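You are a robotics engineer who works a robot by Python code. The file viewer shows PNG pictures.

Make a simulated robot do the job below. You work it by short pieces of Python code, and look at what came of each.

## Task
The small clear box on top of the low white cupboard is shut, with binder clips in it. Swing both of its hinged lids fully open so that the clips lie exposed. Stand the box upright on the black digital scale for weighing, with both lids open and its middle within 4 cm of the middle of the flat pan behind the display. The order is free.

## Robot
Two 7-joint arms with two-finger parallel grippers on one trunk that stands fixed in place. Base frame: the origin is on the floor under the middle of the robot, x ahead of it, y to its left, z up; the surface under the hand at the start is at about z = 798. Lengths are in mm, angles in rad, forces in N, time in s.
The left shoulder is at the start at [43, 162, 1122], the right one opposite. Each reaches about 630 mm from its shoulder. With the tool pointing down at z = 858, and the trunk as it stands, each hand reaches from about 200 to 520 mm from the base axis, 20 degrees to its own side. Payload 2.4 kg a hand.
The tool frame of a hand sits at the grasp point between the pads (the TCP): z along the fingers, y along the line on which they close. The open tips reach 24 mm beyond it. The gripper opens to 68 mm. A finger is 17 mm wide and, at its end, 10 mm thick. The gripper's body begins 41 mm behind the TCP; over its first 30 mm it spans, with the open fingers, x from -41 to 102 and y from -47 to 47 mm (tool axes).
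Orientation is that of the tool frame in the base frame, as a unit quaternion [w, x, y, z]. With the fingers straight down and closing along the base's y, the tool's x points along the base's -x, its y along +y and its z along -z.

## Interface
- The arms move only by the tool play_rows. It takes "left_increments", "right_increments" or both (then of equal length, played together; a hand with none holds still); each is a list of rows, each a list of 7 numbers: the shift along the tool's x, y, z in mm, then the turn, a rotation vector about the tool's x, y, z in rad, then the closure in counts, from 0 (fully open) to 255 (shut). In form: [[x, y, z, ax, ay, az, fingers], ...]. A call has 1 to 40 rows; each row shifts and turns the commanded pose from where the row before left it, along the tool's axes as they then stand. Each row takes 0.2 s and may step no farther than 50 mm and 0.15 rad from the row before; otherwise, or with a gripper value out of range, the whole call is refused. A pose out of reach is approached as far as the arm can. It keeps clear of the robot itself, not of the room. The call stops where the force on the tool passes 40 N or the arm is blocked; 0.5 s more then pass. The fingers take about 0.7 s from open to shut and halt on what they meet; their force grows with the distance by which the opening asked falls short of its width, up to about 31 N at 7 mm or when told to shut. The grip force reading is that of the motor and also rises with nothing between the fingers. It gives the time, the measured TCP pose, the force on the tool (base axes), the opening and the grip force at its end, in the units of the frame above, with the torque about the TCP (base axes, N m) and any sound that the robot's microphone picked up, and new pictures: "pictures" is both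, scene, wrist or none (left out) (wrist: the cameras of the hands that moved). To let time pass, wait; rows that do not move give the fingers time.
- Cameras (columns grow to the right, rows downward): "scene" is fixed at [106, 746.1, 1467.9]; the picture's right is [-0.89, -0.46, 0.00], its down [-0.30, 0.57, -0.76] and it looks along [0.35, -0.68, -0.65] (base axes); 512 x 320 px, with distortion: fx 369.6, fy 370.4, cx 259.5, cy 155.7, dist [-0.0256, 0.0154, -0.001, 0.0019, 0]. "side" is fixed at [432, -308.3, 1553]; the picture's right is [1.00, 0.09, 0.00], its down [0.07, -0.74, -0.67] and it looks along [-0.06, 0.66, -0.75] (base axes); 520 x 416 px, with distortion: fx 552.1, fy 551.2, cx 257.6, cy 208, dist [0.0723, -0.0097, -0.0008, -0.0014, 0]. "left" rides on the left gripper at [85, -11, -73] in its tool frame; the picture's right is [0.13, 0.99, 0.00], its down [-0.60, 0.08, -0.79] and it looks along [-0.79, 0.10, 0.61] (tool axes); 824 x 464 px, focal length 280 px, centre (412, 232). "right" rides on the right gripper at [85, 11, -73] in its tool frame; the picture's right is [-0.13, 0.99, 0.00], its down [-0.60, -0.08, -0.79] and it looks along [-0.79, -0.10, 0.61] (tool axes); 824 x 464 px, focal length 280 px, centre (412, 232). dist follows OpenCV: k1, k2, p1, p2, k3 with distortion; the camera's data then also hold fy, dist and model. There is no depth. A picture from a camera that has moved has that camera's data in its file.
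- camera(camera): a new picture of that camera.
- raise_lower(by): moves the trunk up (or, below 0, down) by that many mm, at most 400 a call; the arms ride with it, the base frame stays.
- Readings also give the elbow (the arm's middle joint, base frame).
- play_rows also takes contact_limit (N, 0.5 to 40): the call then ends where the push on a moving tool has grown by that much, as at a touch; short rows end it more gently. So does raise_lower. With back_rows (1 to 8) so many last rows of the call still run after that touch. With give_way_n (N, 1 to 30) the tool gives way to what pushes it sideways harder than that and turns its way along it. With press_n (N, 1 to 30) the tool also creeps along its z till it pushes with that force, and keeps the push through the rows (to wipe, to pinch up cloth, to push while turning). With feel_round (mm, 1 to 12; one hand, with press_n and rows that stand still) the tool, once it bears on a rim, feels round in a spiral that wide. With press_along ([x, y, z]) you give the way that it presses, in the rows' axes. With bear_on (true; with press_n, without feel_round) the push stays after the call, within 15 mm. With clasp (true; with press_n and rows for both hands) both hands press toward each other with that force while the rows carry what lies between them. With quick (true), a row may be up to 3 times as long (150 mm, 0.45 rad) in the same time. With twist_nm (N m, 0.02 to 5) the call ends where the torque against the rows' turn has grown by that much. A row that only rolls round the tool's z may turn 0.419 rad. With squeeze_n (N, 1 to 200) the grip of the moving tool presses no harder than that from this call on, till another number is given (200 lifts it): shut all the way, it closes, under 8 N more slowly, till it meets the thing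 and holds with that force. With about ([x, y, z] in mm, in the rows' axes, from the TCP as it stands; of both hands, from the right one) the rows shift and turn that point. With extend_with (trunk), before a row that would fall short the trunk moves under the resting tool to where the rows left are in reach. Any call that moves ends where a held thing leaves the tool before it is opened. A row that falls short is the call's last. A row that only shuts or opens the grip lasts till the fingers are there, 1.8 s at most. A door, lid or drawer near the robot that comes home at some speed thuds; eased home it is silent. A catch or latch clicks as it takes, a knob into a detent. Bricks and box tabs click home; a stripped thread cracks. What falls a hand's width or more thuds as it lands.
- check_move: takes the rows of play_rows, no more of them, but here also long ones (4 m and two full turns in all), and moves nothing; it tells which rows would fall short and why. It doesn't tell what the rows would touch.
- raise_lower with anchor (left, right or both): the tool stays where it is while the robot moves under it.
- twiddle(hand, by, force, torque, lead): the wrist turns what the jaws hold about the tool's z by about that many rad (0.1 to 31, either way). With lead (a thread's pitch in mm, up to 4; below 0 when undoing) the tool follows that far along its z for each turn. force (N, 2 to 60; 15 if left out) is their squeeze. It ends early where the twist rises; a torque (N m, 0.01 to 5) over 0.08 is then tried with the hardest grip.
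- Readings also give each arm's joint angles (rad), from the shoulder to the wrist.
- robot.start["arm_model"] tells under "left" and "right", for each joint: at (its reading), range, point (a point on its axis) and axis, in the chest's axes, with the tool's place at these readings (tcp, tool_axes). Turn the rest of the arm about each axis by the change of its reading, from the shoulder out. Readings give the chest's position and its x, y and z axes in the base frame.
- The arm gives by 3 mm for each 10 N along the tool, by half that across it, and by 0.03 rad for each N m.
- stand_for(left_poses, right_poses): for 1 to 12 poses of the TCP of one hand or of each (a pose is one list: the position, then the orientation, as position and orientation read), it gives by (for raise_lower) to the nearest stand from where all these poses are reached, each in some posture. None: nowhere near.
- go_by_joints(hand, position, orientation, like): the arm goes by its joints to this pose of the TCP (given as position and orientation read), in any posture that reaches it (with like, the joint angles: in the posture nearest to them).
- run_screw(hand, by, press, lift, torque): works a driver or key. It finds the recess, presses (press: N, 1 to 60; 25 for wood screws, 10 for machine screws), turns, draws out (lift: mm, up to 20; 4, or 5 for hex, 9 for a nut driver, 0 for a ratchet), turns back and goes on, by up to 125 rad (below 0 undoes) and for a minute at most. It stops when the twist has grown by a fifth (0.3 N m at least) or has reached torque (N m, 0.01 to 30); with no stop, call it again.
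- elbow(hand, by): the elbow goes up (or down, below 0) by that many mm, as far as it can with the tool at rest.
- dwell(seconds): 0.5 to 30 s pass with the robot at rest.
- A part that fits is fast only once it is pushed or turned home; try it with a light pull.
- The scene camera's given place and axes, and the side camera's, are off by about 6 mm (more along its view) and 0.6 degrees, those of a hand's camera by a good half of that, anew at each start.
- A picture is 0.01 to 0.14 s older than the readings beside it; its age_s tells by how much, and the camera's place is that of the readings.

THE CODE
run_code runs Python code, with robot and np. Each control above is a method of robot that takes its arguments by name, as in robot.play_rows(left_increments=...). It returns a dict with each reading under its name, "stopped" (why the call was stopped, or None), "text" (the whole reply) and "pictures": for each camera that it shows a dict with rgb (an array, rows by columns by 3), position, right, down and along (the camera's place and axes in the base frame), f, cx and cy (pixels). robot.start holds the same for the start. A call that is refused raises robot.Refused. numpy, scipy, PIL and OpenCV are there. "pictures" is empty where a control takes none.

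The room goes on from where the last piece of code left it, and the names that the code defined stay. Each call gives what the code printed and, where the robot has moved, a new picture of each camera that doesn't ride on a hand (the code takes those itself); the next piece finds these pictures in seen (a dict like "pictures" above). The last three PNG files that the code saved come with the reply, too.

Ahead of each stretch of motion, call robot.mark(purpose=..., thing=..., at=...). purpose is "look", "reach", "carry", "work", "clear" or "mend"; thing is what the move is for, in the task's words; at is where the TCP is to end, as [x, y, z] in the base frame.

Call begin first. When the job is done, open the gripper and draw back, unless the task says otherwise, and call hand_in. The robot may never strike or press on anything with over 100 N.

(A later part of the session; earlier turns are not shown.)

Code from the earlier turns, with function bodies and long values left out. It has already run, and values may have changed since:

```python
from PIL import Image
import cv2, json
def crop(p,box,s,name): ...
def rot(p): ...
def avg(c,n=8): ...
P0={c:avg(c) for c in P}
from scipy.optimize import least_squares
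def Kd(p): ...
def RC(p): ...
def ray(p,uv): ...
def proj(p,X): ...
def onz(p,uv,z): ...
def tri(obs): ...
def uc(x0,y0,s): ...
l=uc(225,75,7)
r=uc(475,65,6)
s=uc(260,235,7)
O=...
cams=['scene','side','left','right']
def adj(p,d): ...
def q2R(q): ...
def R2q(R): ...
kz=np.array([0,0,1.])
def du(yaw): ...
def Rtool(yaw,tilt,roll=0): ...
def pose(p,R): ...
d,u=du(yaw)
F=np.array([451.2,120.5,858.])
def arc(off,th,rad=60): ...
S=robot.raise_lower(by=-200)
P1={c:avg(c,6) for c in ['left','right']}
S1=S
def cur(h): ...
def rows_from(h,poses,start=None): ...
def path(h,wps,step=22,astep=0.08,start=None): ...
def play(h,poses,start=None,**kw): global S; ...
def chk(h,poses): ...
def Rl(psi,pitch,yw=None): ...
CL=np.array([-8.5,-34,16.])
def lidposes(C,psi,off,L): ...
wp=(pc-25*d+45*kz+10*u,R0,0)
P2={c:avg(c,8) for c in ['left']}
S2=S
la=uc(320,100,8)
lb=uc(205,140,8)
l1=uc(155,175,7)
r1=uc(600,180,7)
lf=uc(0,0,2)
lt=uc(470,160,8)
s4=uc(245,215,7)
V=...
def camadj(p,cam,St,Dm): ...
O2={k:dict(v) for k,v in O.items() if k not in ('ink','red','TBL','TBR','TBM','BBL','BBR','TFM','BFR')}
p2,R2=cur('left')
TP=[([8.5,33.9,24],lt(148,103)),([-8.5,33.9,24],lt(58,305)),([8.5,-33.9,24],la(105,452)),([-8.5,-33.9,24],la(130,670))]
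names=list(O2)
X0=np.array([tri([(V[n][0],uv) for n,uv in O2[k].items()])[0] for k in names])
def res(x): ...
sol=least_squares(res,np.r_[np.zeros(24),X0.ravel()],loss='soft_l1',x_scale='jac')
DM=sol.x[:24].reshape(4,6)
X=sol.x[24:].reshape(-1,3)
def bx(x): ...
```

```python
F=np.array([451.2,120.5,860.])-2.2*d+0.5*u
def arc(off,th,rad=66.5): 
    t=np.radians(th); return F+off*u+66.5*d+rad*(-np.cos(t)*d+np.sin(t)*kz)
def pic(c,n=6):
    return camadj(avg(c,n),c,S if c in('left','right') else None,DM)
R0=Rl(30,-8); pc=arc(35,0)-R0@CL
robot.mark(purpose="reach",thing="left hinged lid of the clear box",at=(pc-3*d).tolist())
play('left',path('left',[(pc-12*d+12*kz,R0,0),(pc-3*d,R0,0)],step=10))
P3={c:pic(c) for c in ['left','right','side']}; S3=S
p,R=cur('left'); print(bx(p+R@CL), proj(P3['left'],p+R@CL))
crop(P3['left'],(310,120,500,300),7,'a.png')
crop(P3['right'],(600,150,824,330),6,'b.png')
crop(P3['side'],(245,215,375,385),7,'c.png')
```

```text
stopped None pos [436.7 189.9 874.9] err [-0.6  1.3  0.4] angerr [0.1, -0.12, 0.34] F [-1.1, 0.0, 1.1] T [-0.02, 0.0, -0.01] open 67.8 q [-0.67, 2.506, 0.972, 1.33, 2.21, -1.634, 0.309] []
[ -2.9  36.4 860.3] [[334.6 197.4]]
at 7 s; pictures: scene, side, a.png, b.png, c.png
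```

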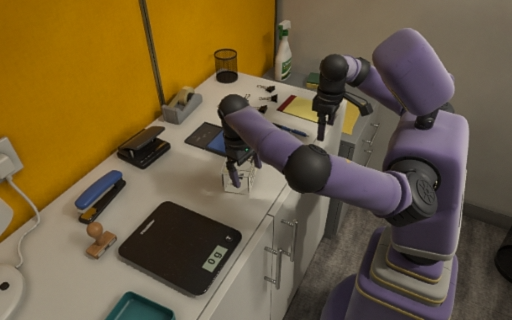

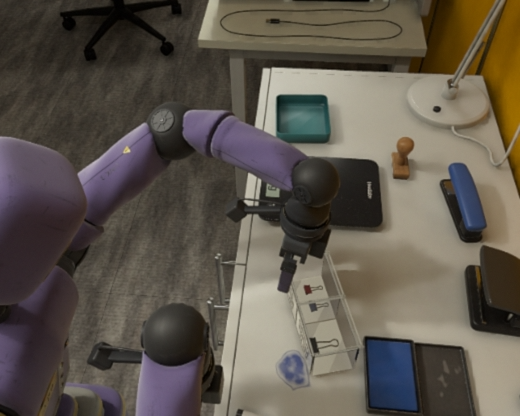

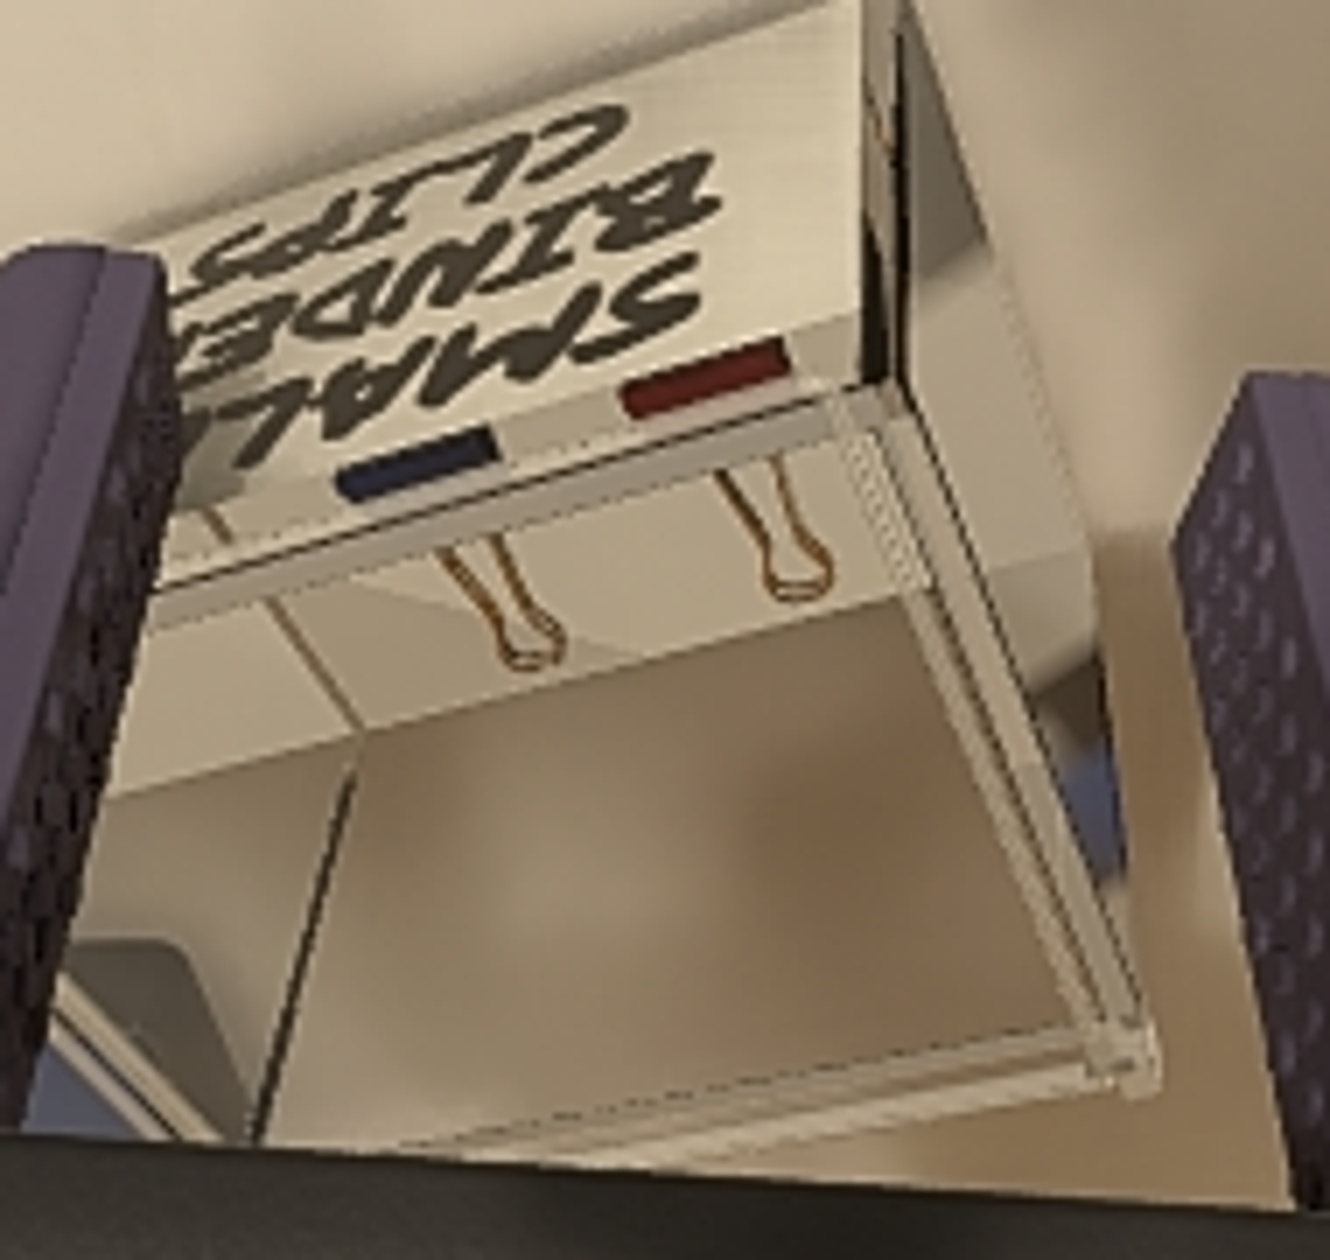

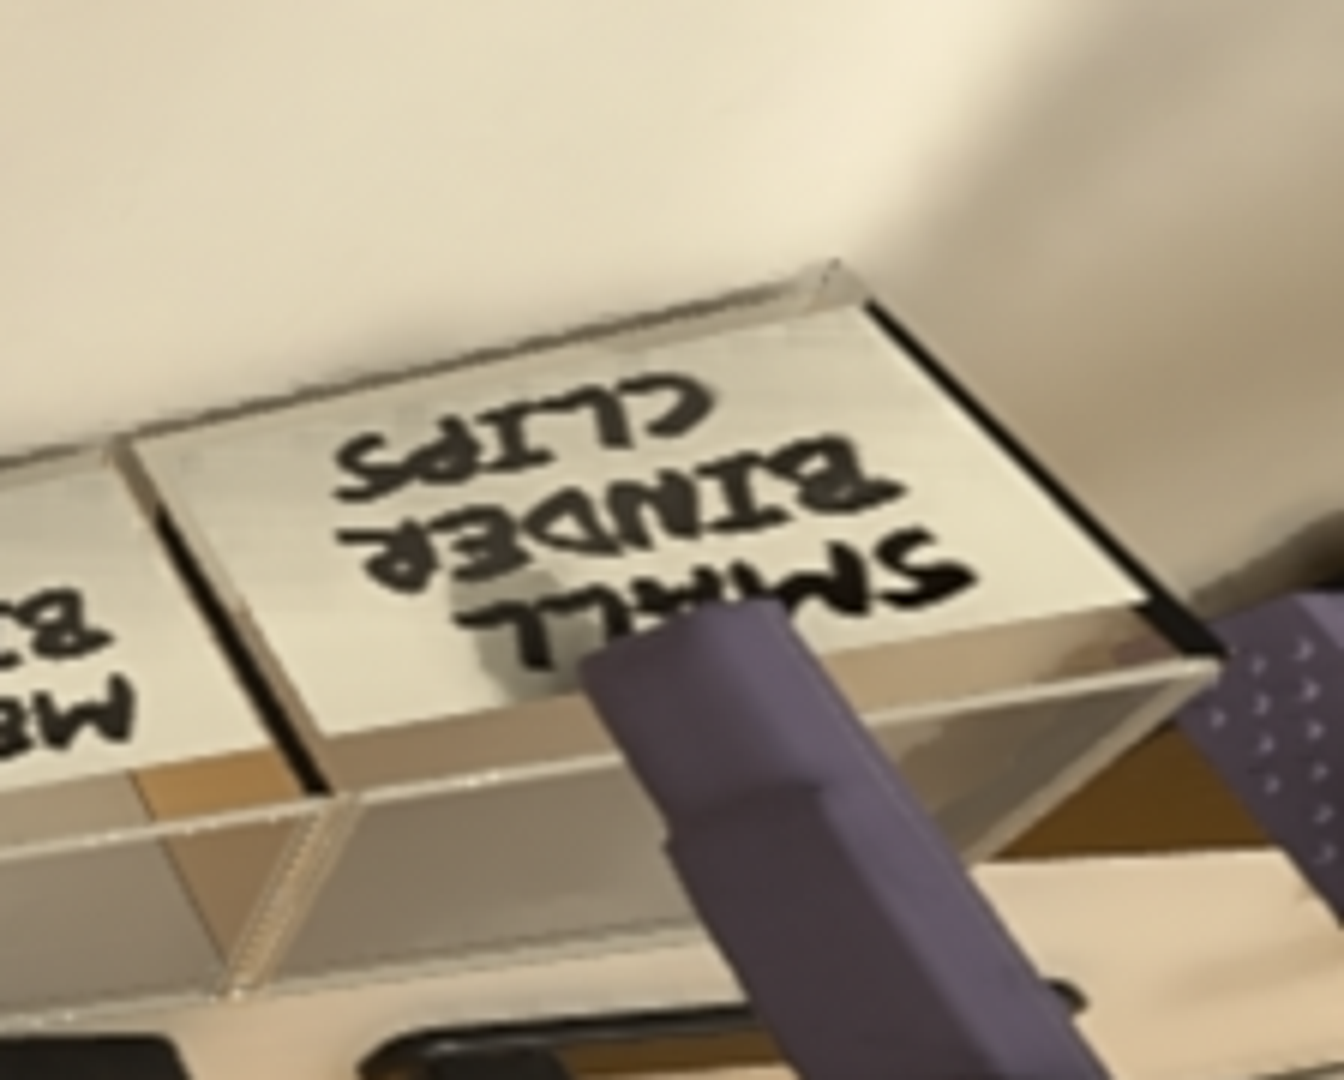

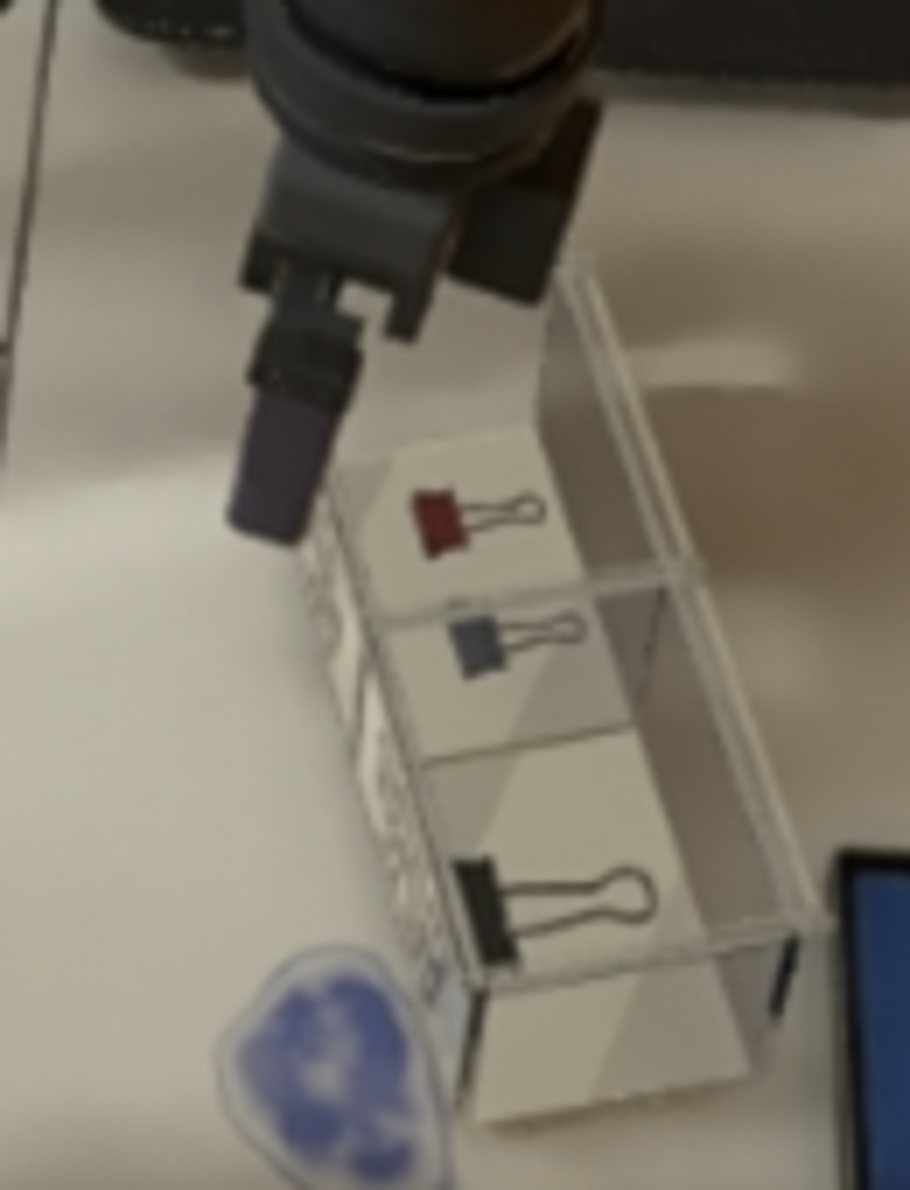

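```python
def shift(pa,pb,box):
    x0,y0,x1,y1=box
    a=cv2.cvtColor(pa['rgb'],cv2.COLOR_RGB2GRAY).astype(np.float32);b=cv2.cvtColor(pb['rgb'],cv2.COLOR_RGB2GRAY).astype(np.float32)
    m=cv2.matchTemplate(b,a[y0:y1,x0:x1],cv2.TM_CCOEFF_NORMED); 
    mm=np.full_like(m,-1); mm[max(y0-20,0):y0+20,max(x0-20,0):x0+20]=m[max(y0-20,0):y0+20,max(x0-20,0):x0+20]
    yy,xx=np.unravel_index(mm.argmax(),m.shape)
    W=np.array([[1,0,xx],[0,1,yy]],np.float32)
    cc,W=cv2.findTransformECC(a[y0:y1,x0:x1],b,W,cv2.MOTION_TRANSLATION,(3,100,1e-6),None,1)
    return [round(float(W[0,2]-x0),2),round(float(W[1,2]-y0),2),round(cc,3)]
SB={'red':(300,282,324,297),'blk':(308,335,341,353),'ink':(274,352,300,385)}
for k,b in SB.items(): print(k,shift(P2['side'],P3['side'],b),shift(P0['side'],P2['side'],b))
print(shift(P1['right'],P3['right'],(650,205,750,235)),shift(P1['right'],P3['right'],(570,235,622,280)),shift(P1['right'],P3['right'],(420,170,470,280)))
def ecrop(p,box,s,name,lo=90,hi=200):
    im=np.clip((p['rgb'].astype(float)-lo)/(hi-lo)*255,0,255).astype(np.uint8); crop(im,box,s,name)
P3['left']=pic('left',20)
ecrop(P3['left'],(390,155,460,205),18,'a.png')
ecrop(P3['left'],(170,180,350,290),8,'b.png',60,200)
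ecrop(P1['right'],(760,230,820,280),18,'c.png',40,200)
```

```text
red [1.05, -0.13, 0.994] [-0.01, -0.02, 0.999]
blk [0.65, 0.09, 0.993] [-0.01, 0.01, 1.0]
ink [0.01, 0.02, 1.0] [0.33, 0.06, 0.932]
[0.47, 1.34, 0.985] [0.64, 0.87, 0.992] [-0.0, 0.18, 0.997]
at 7 s; pictures: a.png, b.png, c.png
```

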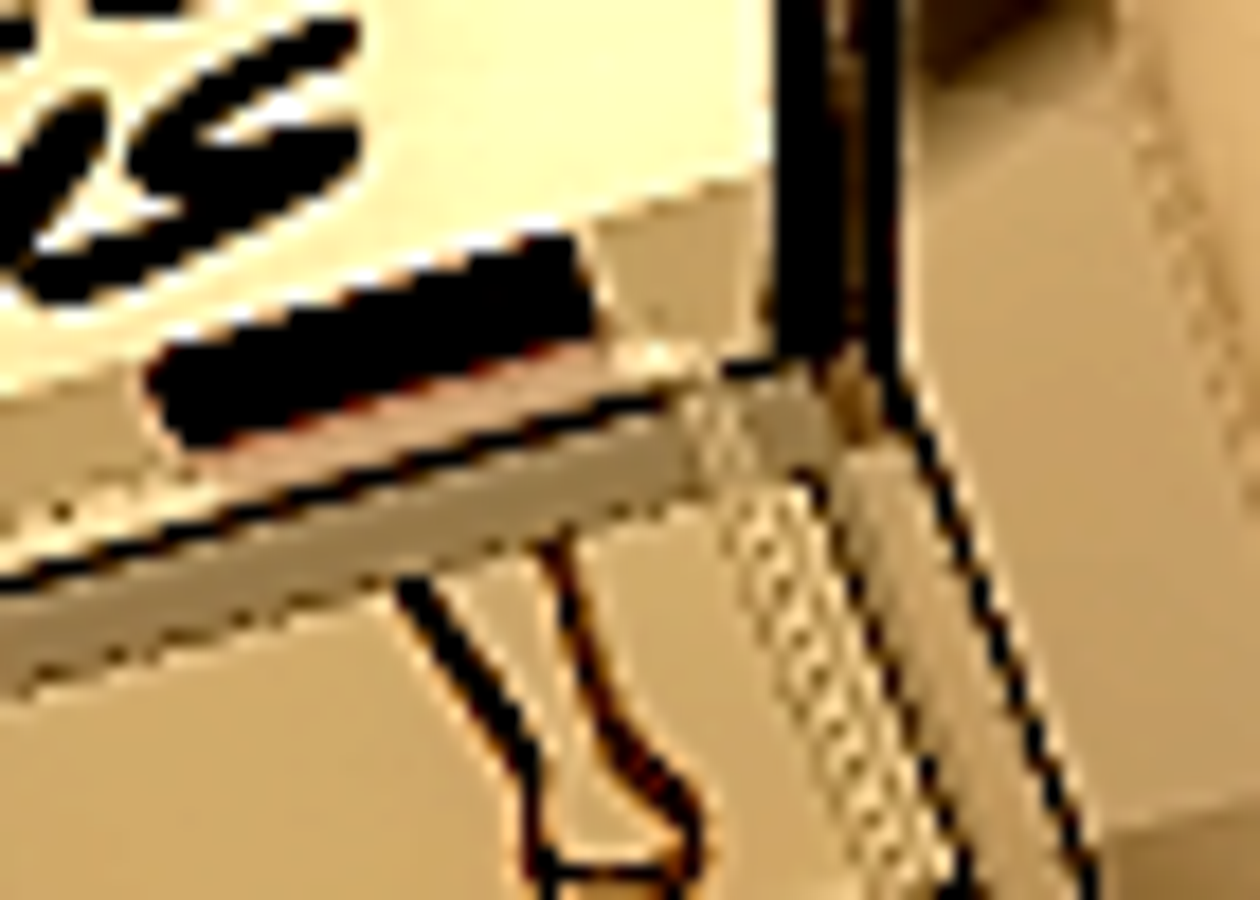

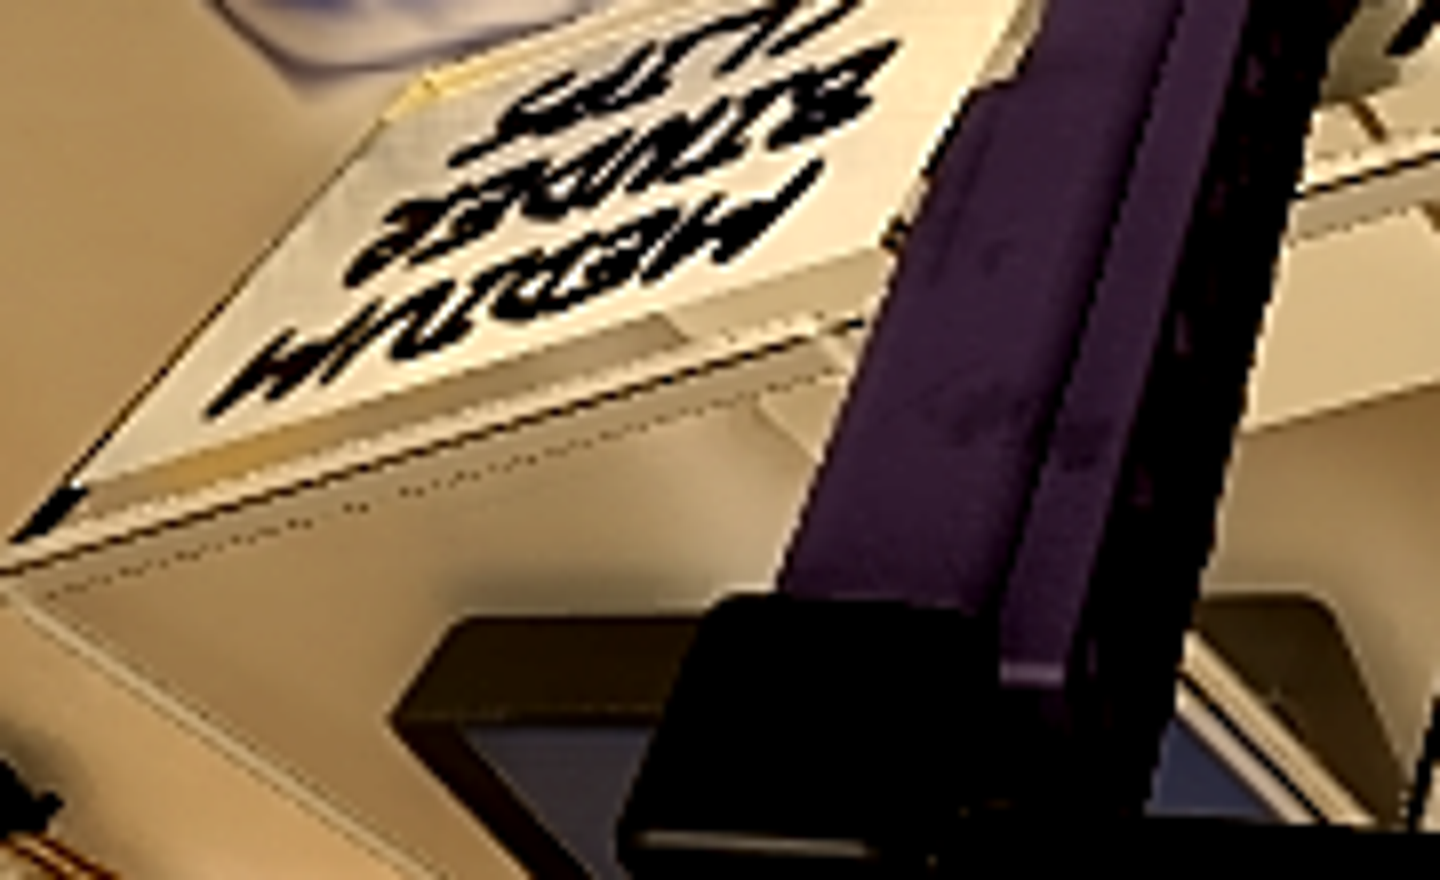

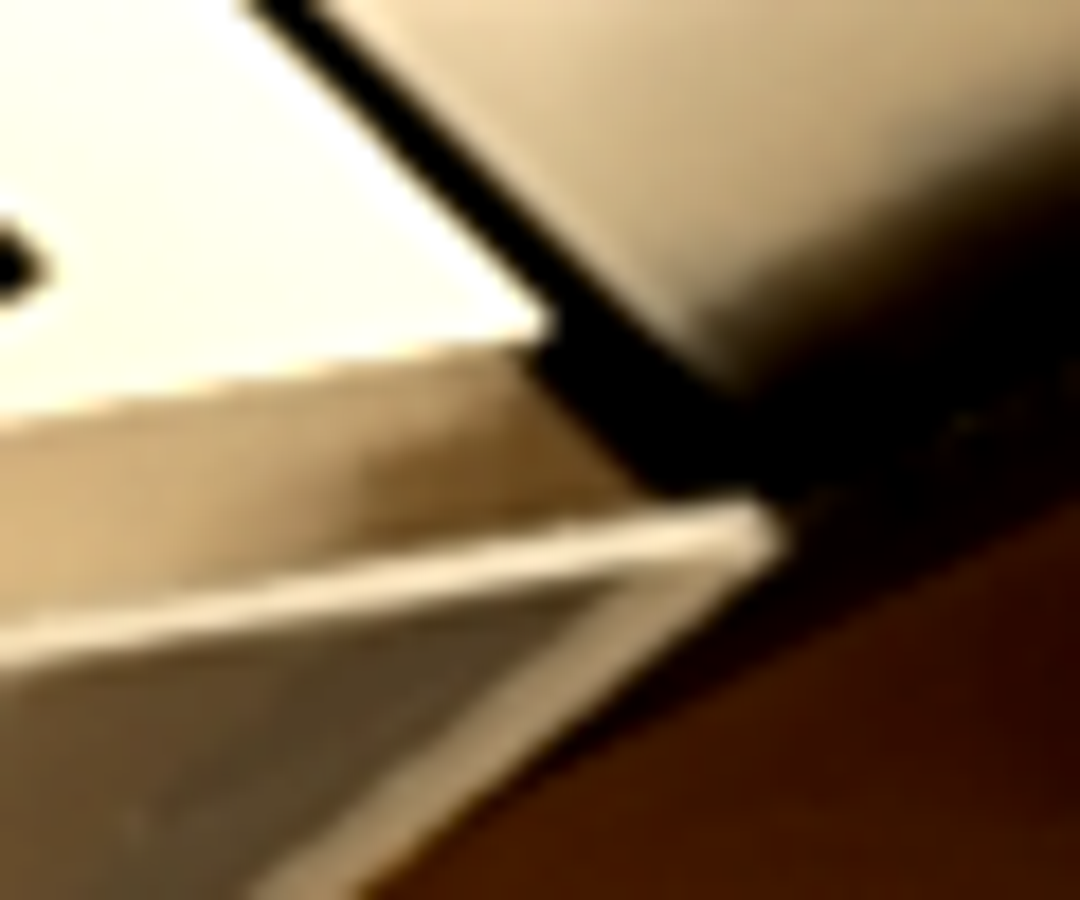

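```python
def line2(obs):
    A=[];b=[]
    for p,uv in obs:
        v=ray(p,uv); o=bx(p['position']); n=np.array([-v[2],v@d]); n/=np.linalg.norm(n); A.append(n); b.append(n@o[[0,2]])
    return np.linalg.lstsq(np.array(A),np.array(b),rcond=None)[0]
def ond(p,uv,dd):
    v=ray(p,uv); t=(dd-bx(p['position'])[0])/(v@d); return bx(p['position']+t*v)
e=uc(390,155,18); rr=uc(600,150,6)
print('lip mid',line2([(P3['left'],e(400,418)),(P3['right'],rr(1000,695))]))
print('lip low',line2([(P3['left'],e(400,395)),(P3['right'],rr(1000,686))]))
print('label top',line2([(P3['left'],e(680,200)),(P3['right'],rr(1000,626))]))
for dd in (0,1.6,3): print('wall top',ond(P3['left'],e(400,468),dd),ond(P3['left'],e(400,578),dd+3),ond(P3['left'],e(890,345),dd))
print('lip end',ond(P3['left'],e(680,345),-2))
print(line2([(P3['left'],uc(310,120,7)(1125,1060)),(P3['side'],s4(573,268))]))
```

```text
lip mid [ -0.9 860.4]
lip low [ -0.8 859.3]
label top [  1.1 851.6]
wall top [  0.   72.4 861.1] [  3.   71.1 860.8] [ -0.   84.1 862.1]
wall top [  1.6  71.6 858.5] [  4.6  70.3 858.4] [  1.6  83.6 859.6]
wall top [  3.   70.9 856.2] [  6.   69.7 856.2] [  3.   83.2 857.4]
lip end [ -2.   79.9 862.8]
[ 67.7 860.4]
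at 7 s; pictures: none, as the robot has not moved
```

```python
def cp(dd,uu,z,pt,C=CL,psi=30,g=0):
    R=Rl(psi,pt); return (F+dd*d+uu*u+(z-860)*kz-R@C,R,g)
ps=[cp(a,36.4,z,pt) for a,z,pt in [(-2.6,860.3,-6),(-2.1,860.4,-2),(-1.7,860.6,2),(-1.3,861.2,6),(-1.0,862.2,10),(-0.7,863.6,13),(-0.4,865.4,16),(0,867.6,19),(0.4,870,22),(0.9,872.5,24)]]
robot.mark(purpose="work",thing="left hinged lid of the clear box",at=ps[-1][0].tolist())
play('left',ps)
def look(h='left',C=CL):
    global PP
    PP={c:pic(c) for c in ['left','right','side']}
    p,R=cur(h); print('C',bx(p+R@C))
    for k,b in SB.items():
        try: print(k,shift(P2['side'],PP['side'],b))
        except Exception as ex: print(k,'-')
    crop(PP['left'],(150,40,600,340),3,'a.png')
    crop(PP['right'],(520,150,824,400),4,'b.png')
    crop(PP['side'],(235,195,405,395),6,'c.png')
look()
```

```text
stopped None pos [430.3 186.4 889.4] err [-1.2 -1.9 -1.6] angerr [-0.19, 0.0, -0.18] F [0.3, 0.0, 0.1] T [-0.01, 0.0, -0.01] open 67.8 q [-0.393, 2.339, 0.888, 1.918, 1.761, -1.288, 0.712] []
C [ -0.9  34.9 871. ]
red [4.18, -0.54, 0.984]
blk [2.22, -0.05, 0.977]
ink [-0.02, 0.06, 0.999]
at 10 s; pictures: scene, side, a.png, b.png, c.png
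```

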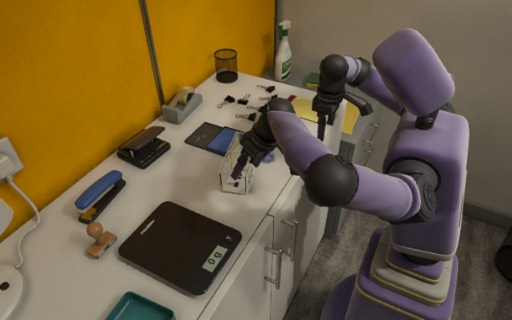

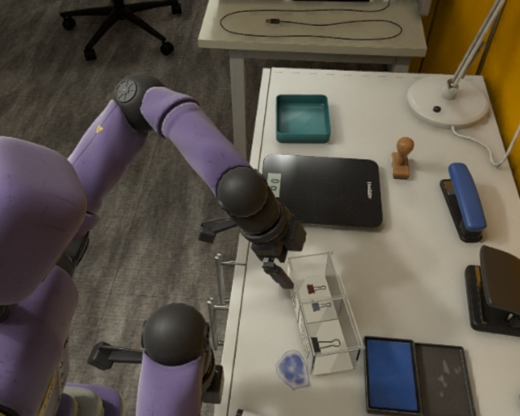

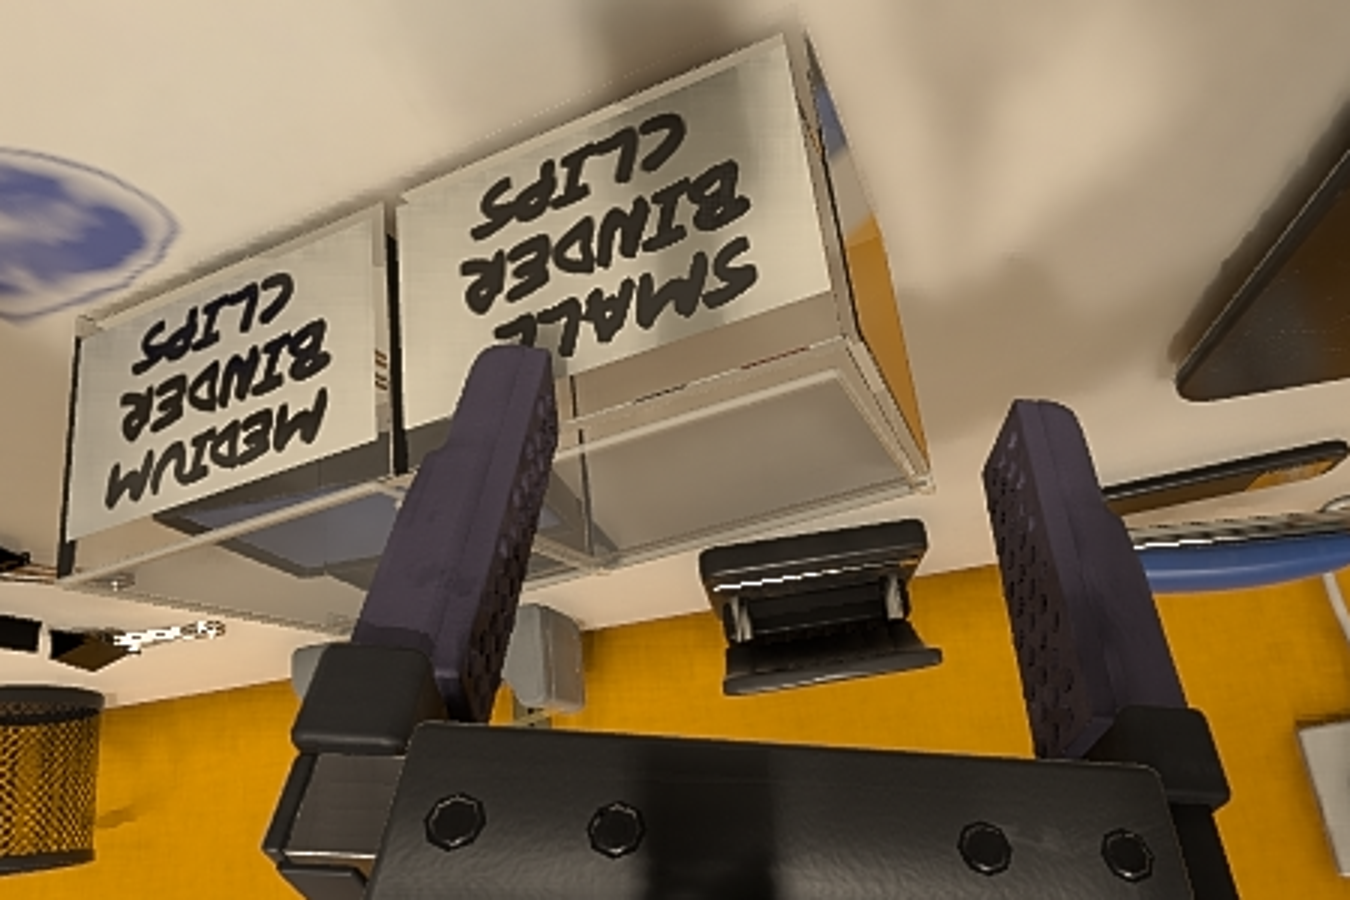

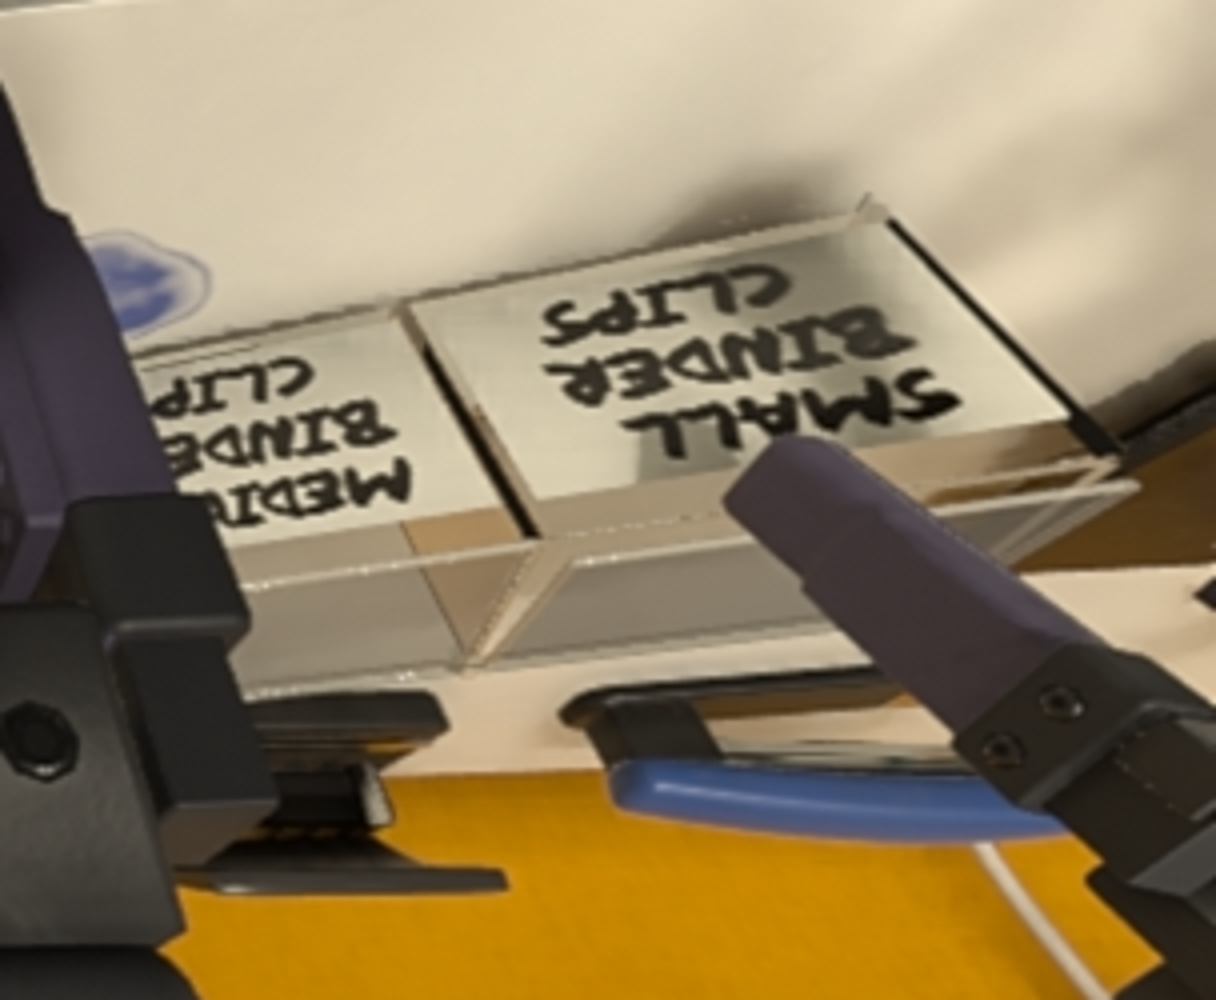

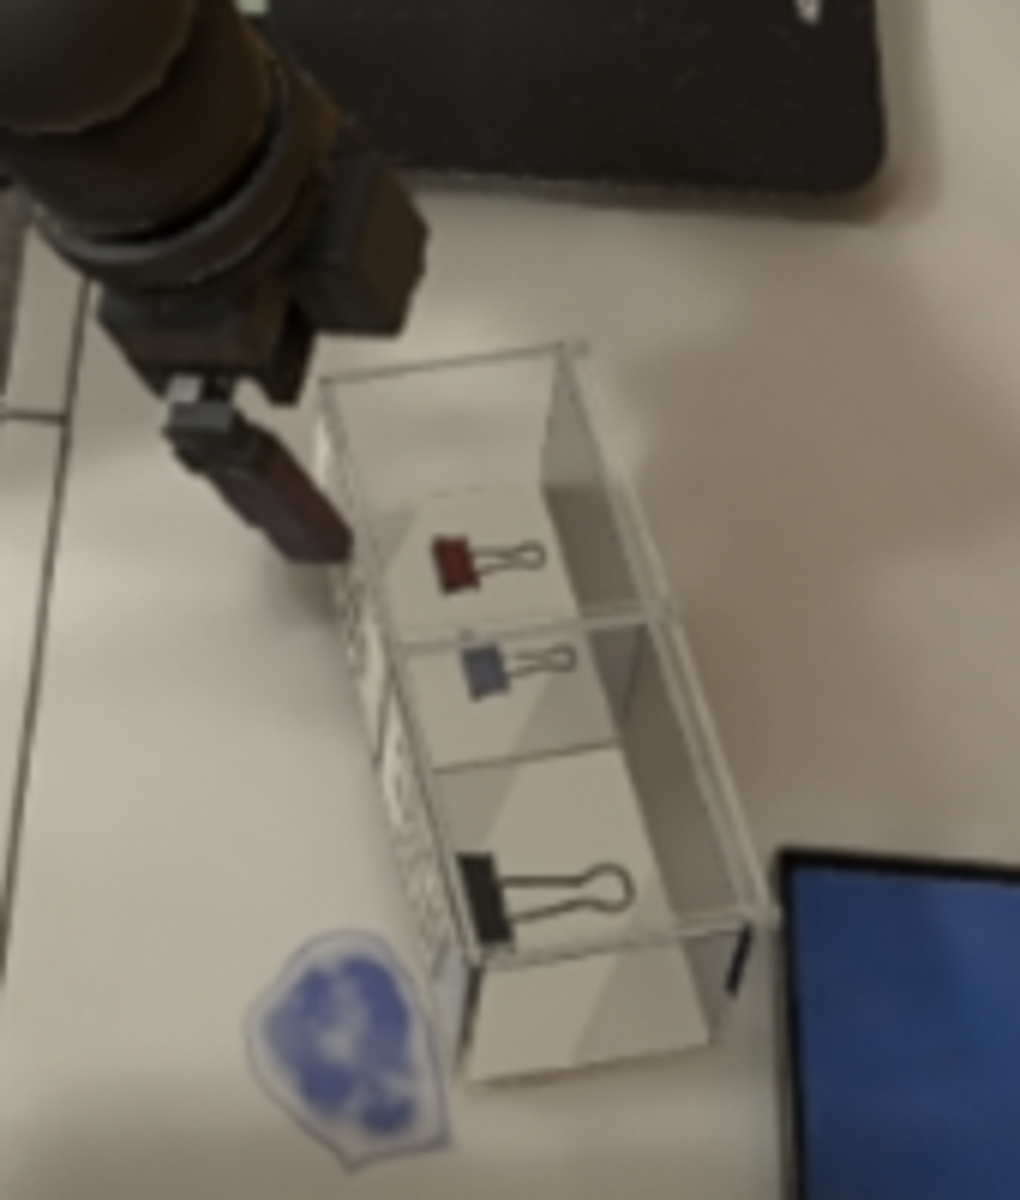

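```python
A_=uc(150,40,3);B_=uc(520,150,4);C_=uc(235,195,6)
F_old=F.copy()
F=F+4.8*d; yaw=15.0; d,u=du(yaw)
for k,a,b in [('lidcorner',A_(835,370),B_(1138,484)),('TFL',A_(858,335),B_(1124,455)),('LtL',A_(832,290),B_(1072,416)),('LbL',A_(783,35),B_(886,222)),('TFM',A_(402,474),B_(530,537)),('RtL',A_(378,440),B_(503,505))]:
    X,e_=tri([(PP['left'],a),(PP['right'],b)]); print(k,bx(X),e_)
print('RtR',ond(PP['left'],A_(70,540),0))
p,R=cur('left'); print('tip',bx(p+R@np.array([-8.5,-34,24])),bx(p+R@CL))
crop(PP['left'],(300,130,470,240),8,'a.png')
```

```text
lidcorner [ -5.2  79.8 867.1] [array([-0.2, -1.7]), array([0.2, 1.1])]
TFL [ -2.1  83.4 860.9] [array([-0.2, -2.3]), array([0.1, 1.4])]
LtL [ -3.   81.1 853.2] [array([-0.1, -2.4]), array([0. , 1.4])]
LbL [ -3.5  81.1 807.7] [array([ 0.1, -1.5]), array([-0.3,  0.7])]
TFM [  0.8   1.1 858.6] [array([-0.3, -1.5]), array([0.2, 1. ])]
RtL [ -1.9  -1.3 852.5] [array([-0.3, -1.5]), array([0.1, 1. ])]
RtR [  0.  -79.8 851.5]
tip [ -3.7  34.7 863.7] [ -7.   34.7 871. ]
at 10 s; pictures: a.png
```

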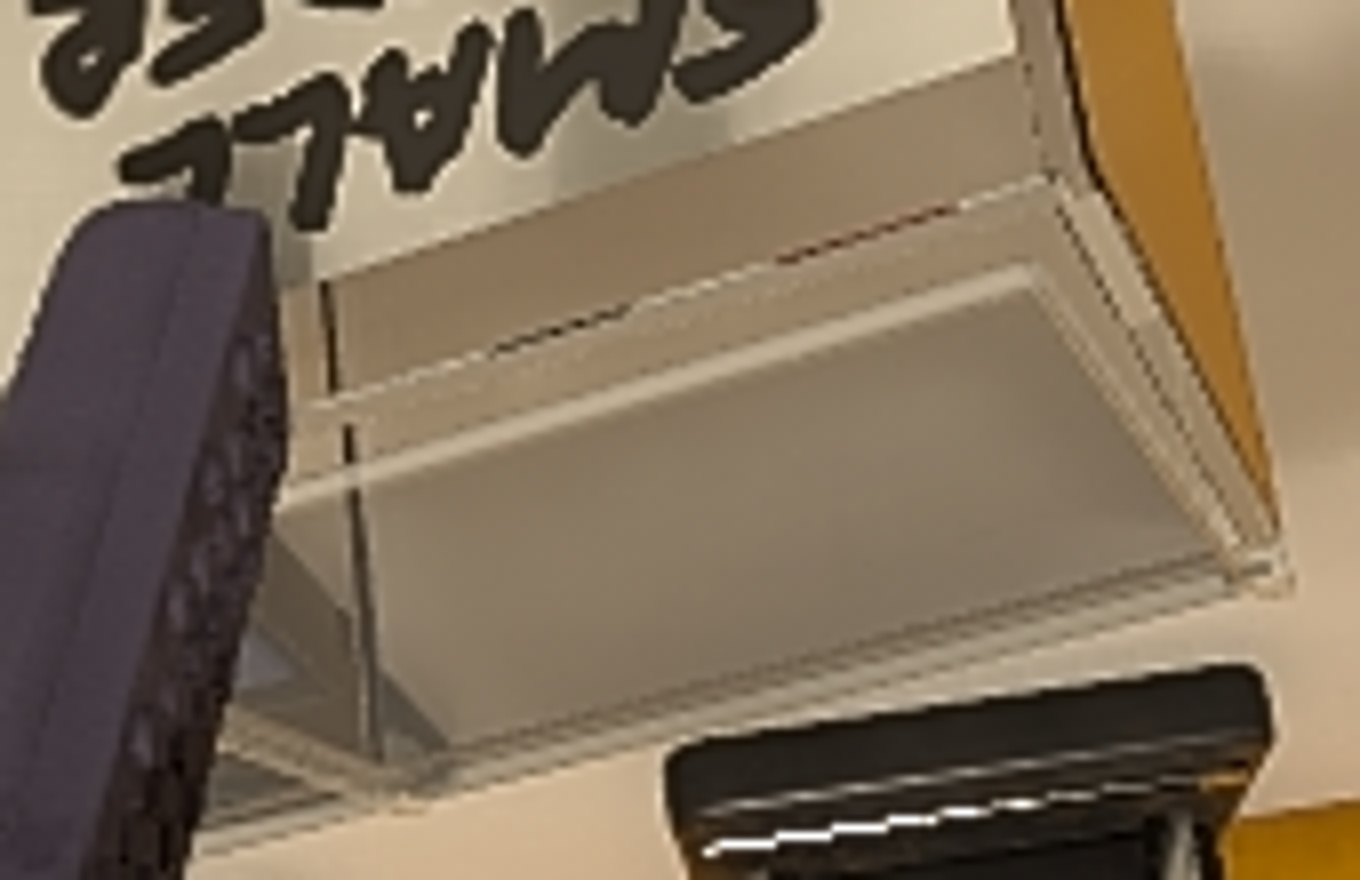

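```python
TL=np.array([-8.5,-34,24.])
def ar(th,r): t=np.radians(th); return 66.5-r*np.cos(t),860+r*np.sin(t)
seq=[(-3.4,863.5,26.5),(-2.8,863.3,31),(-2.1,863.3,36),(-1.4,863.6,41),(-0.7,864.5,45.5),(0.1,866.5,48.5),(1.2,870,50)]+[(*ar(t,r),50) for t,r in [(13,65.3),(19,64),(26,62),(34,59),(42,57),(48,56),(51,56)]]
ps=[cp(a,34.7,z,pt,TL) for a,z,pt in seq]
chk('left',ps)
robot.mark(purpose="work",thing="left hinged lid of the clear box",at=ps[-1][0].tolist())
play('left',ps)
look(C=TL)
```

```text
every row is in reach
stopped None pos [454.2 194.3 926.4] err [-0.1  1.6  0.1] angerr [0.07, 0.18, -0.03] F [0.6, -1.3, -0.3] T [-0.01, -0.03, 0.0] open 67.8 q [-0.297, 2.302, 0.838, 2.105, 1.285, -1.19, 0.962] []
C [ 31.5  36.3 903.5]
red [7.32, -0.83, 0.961]
blk [3.89, 0.03, 0.937]
ink [-0.0, 0.04, 0.999]
at 13 s; pictures: scene, side, a.png, b.png, c.png
```

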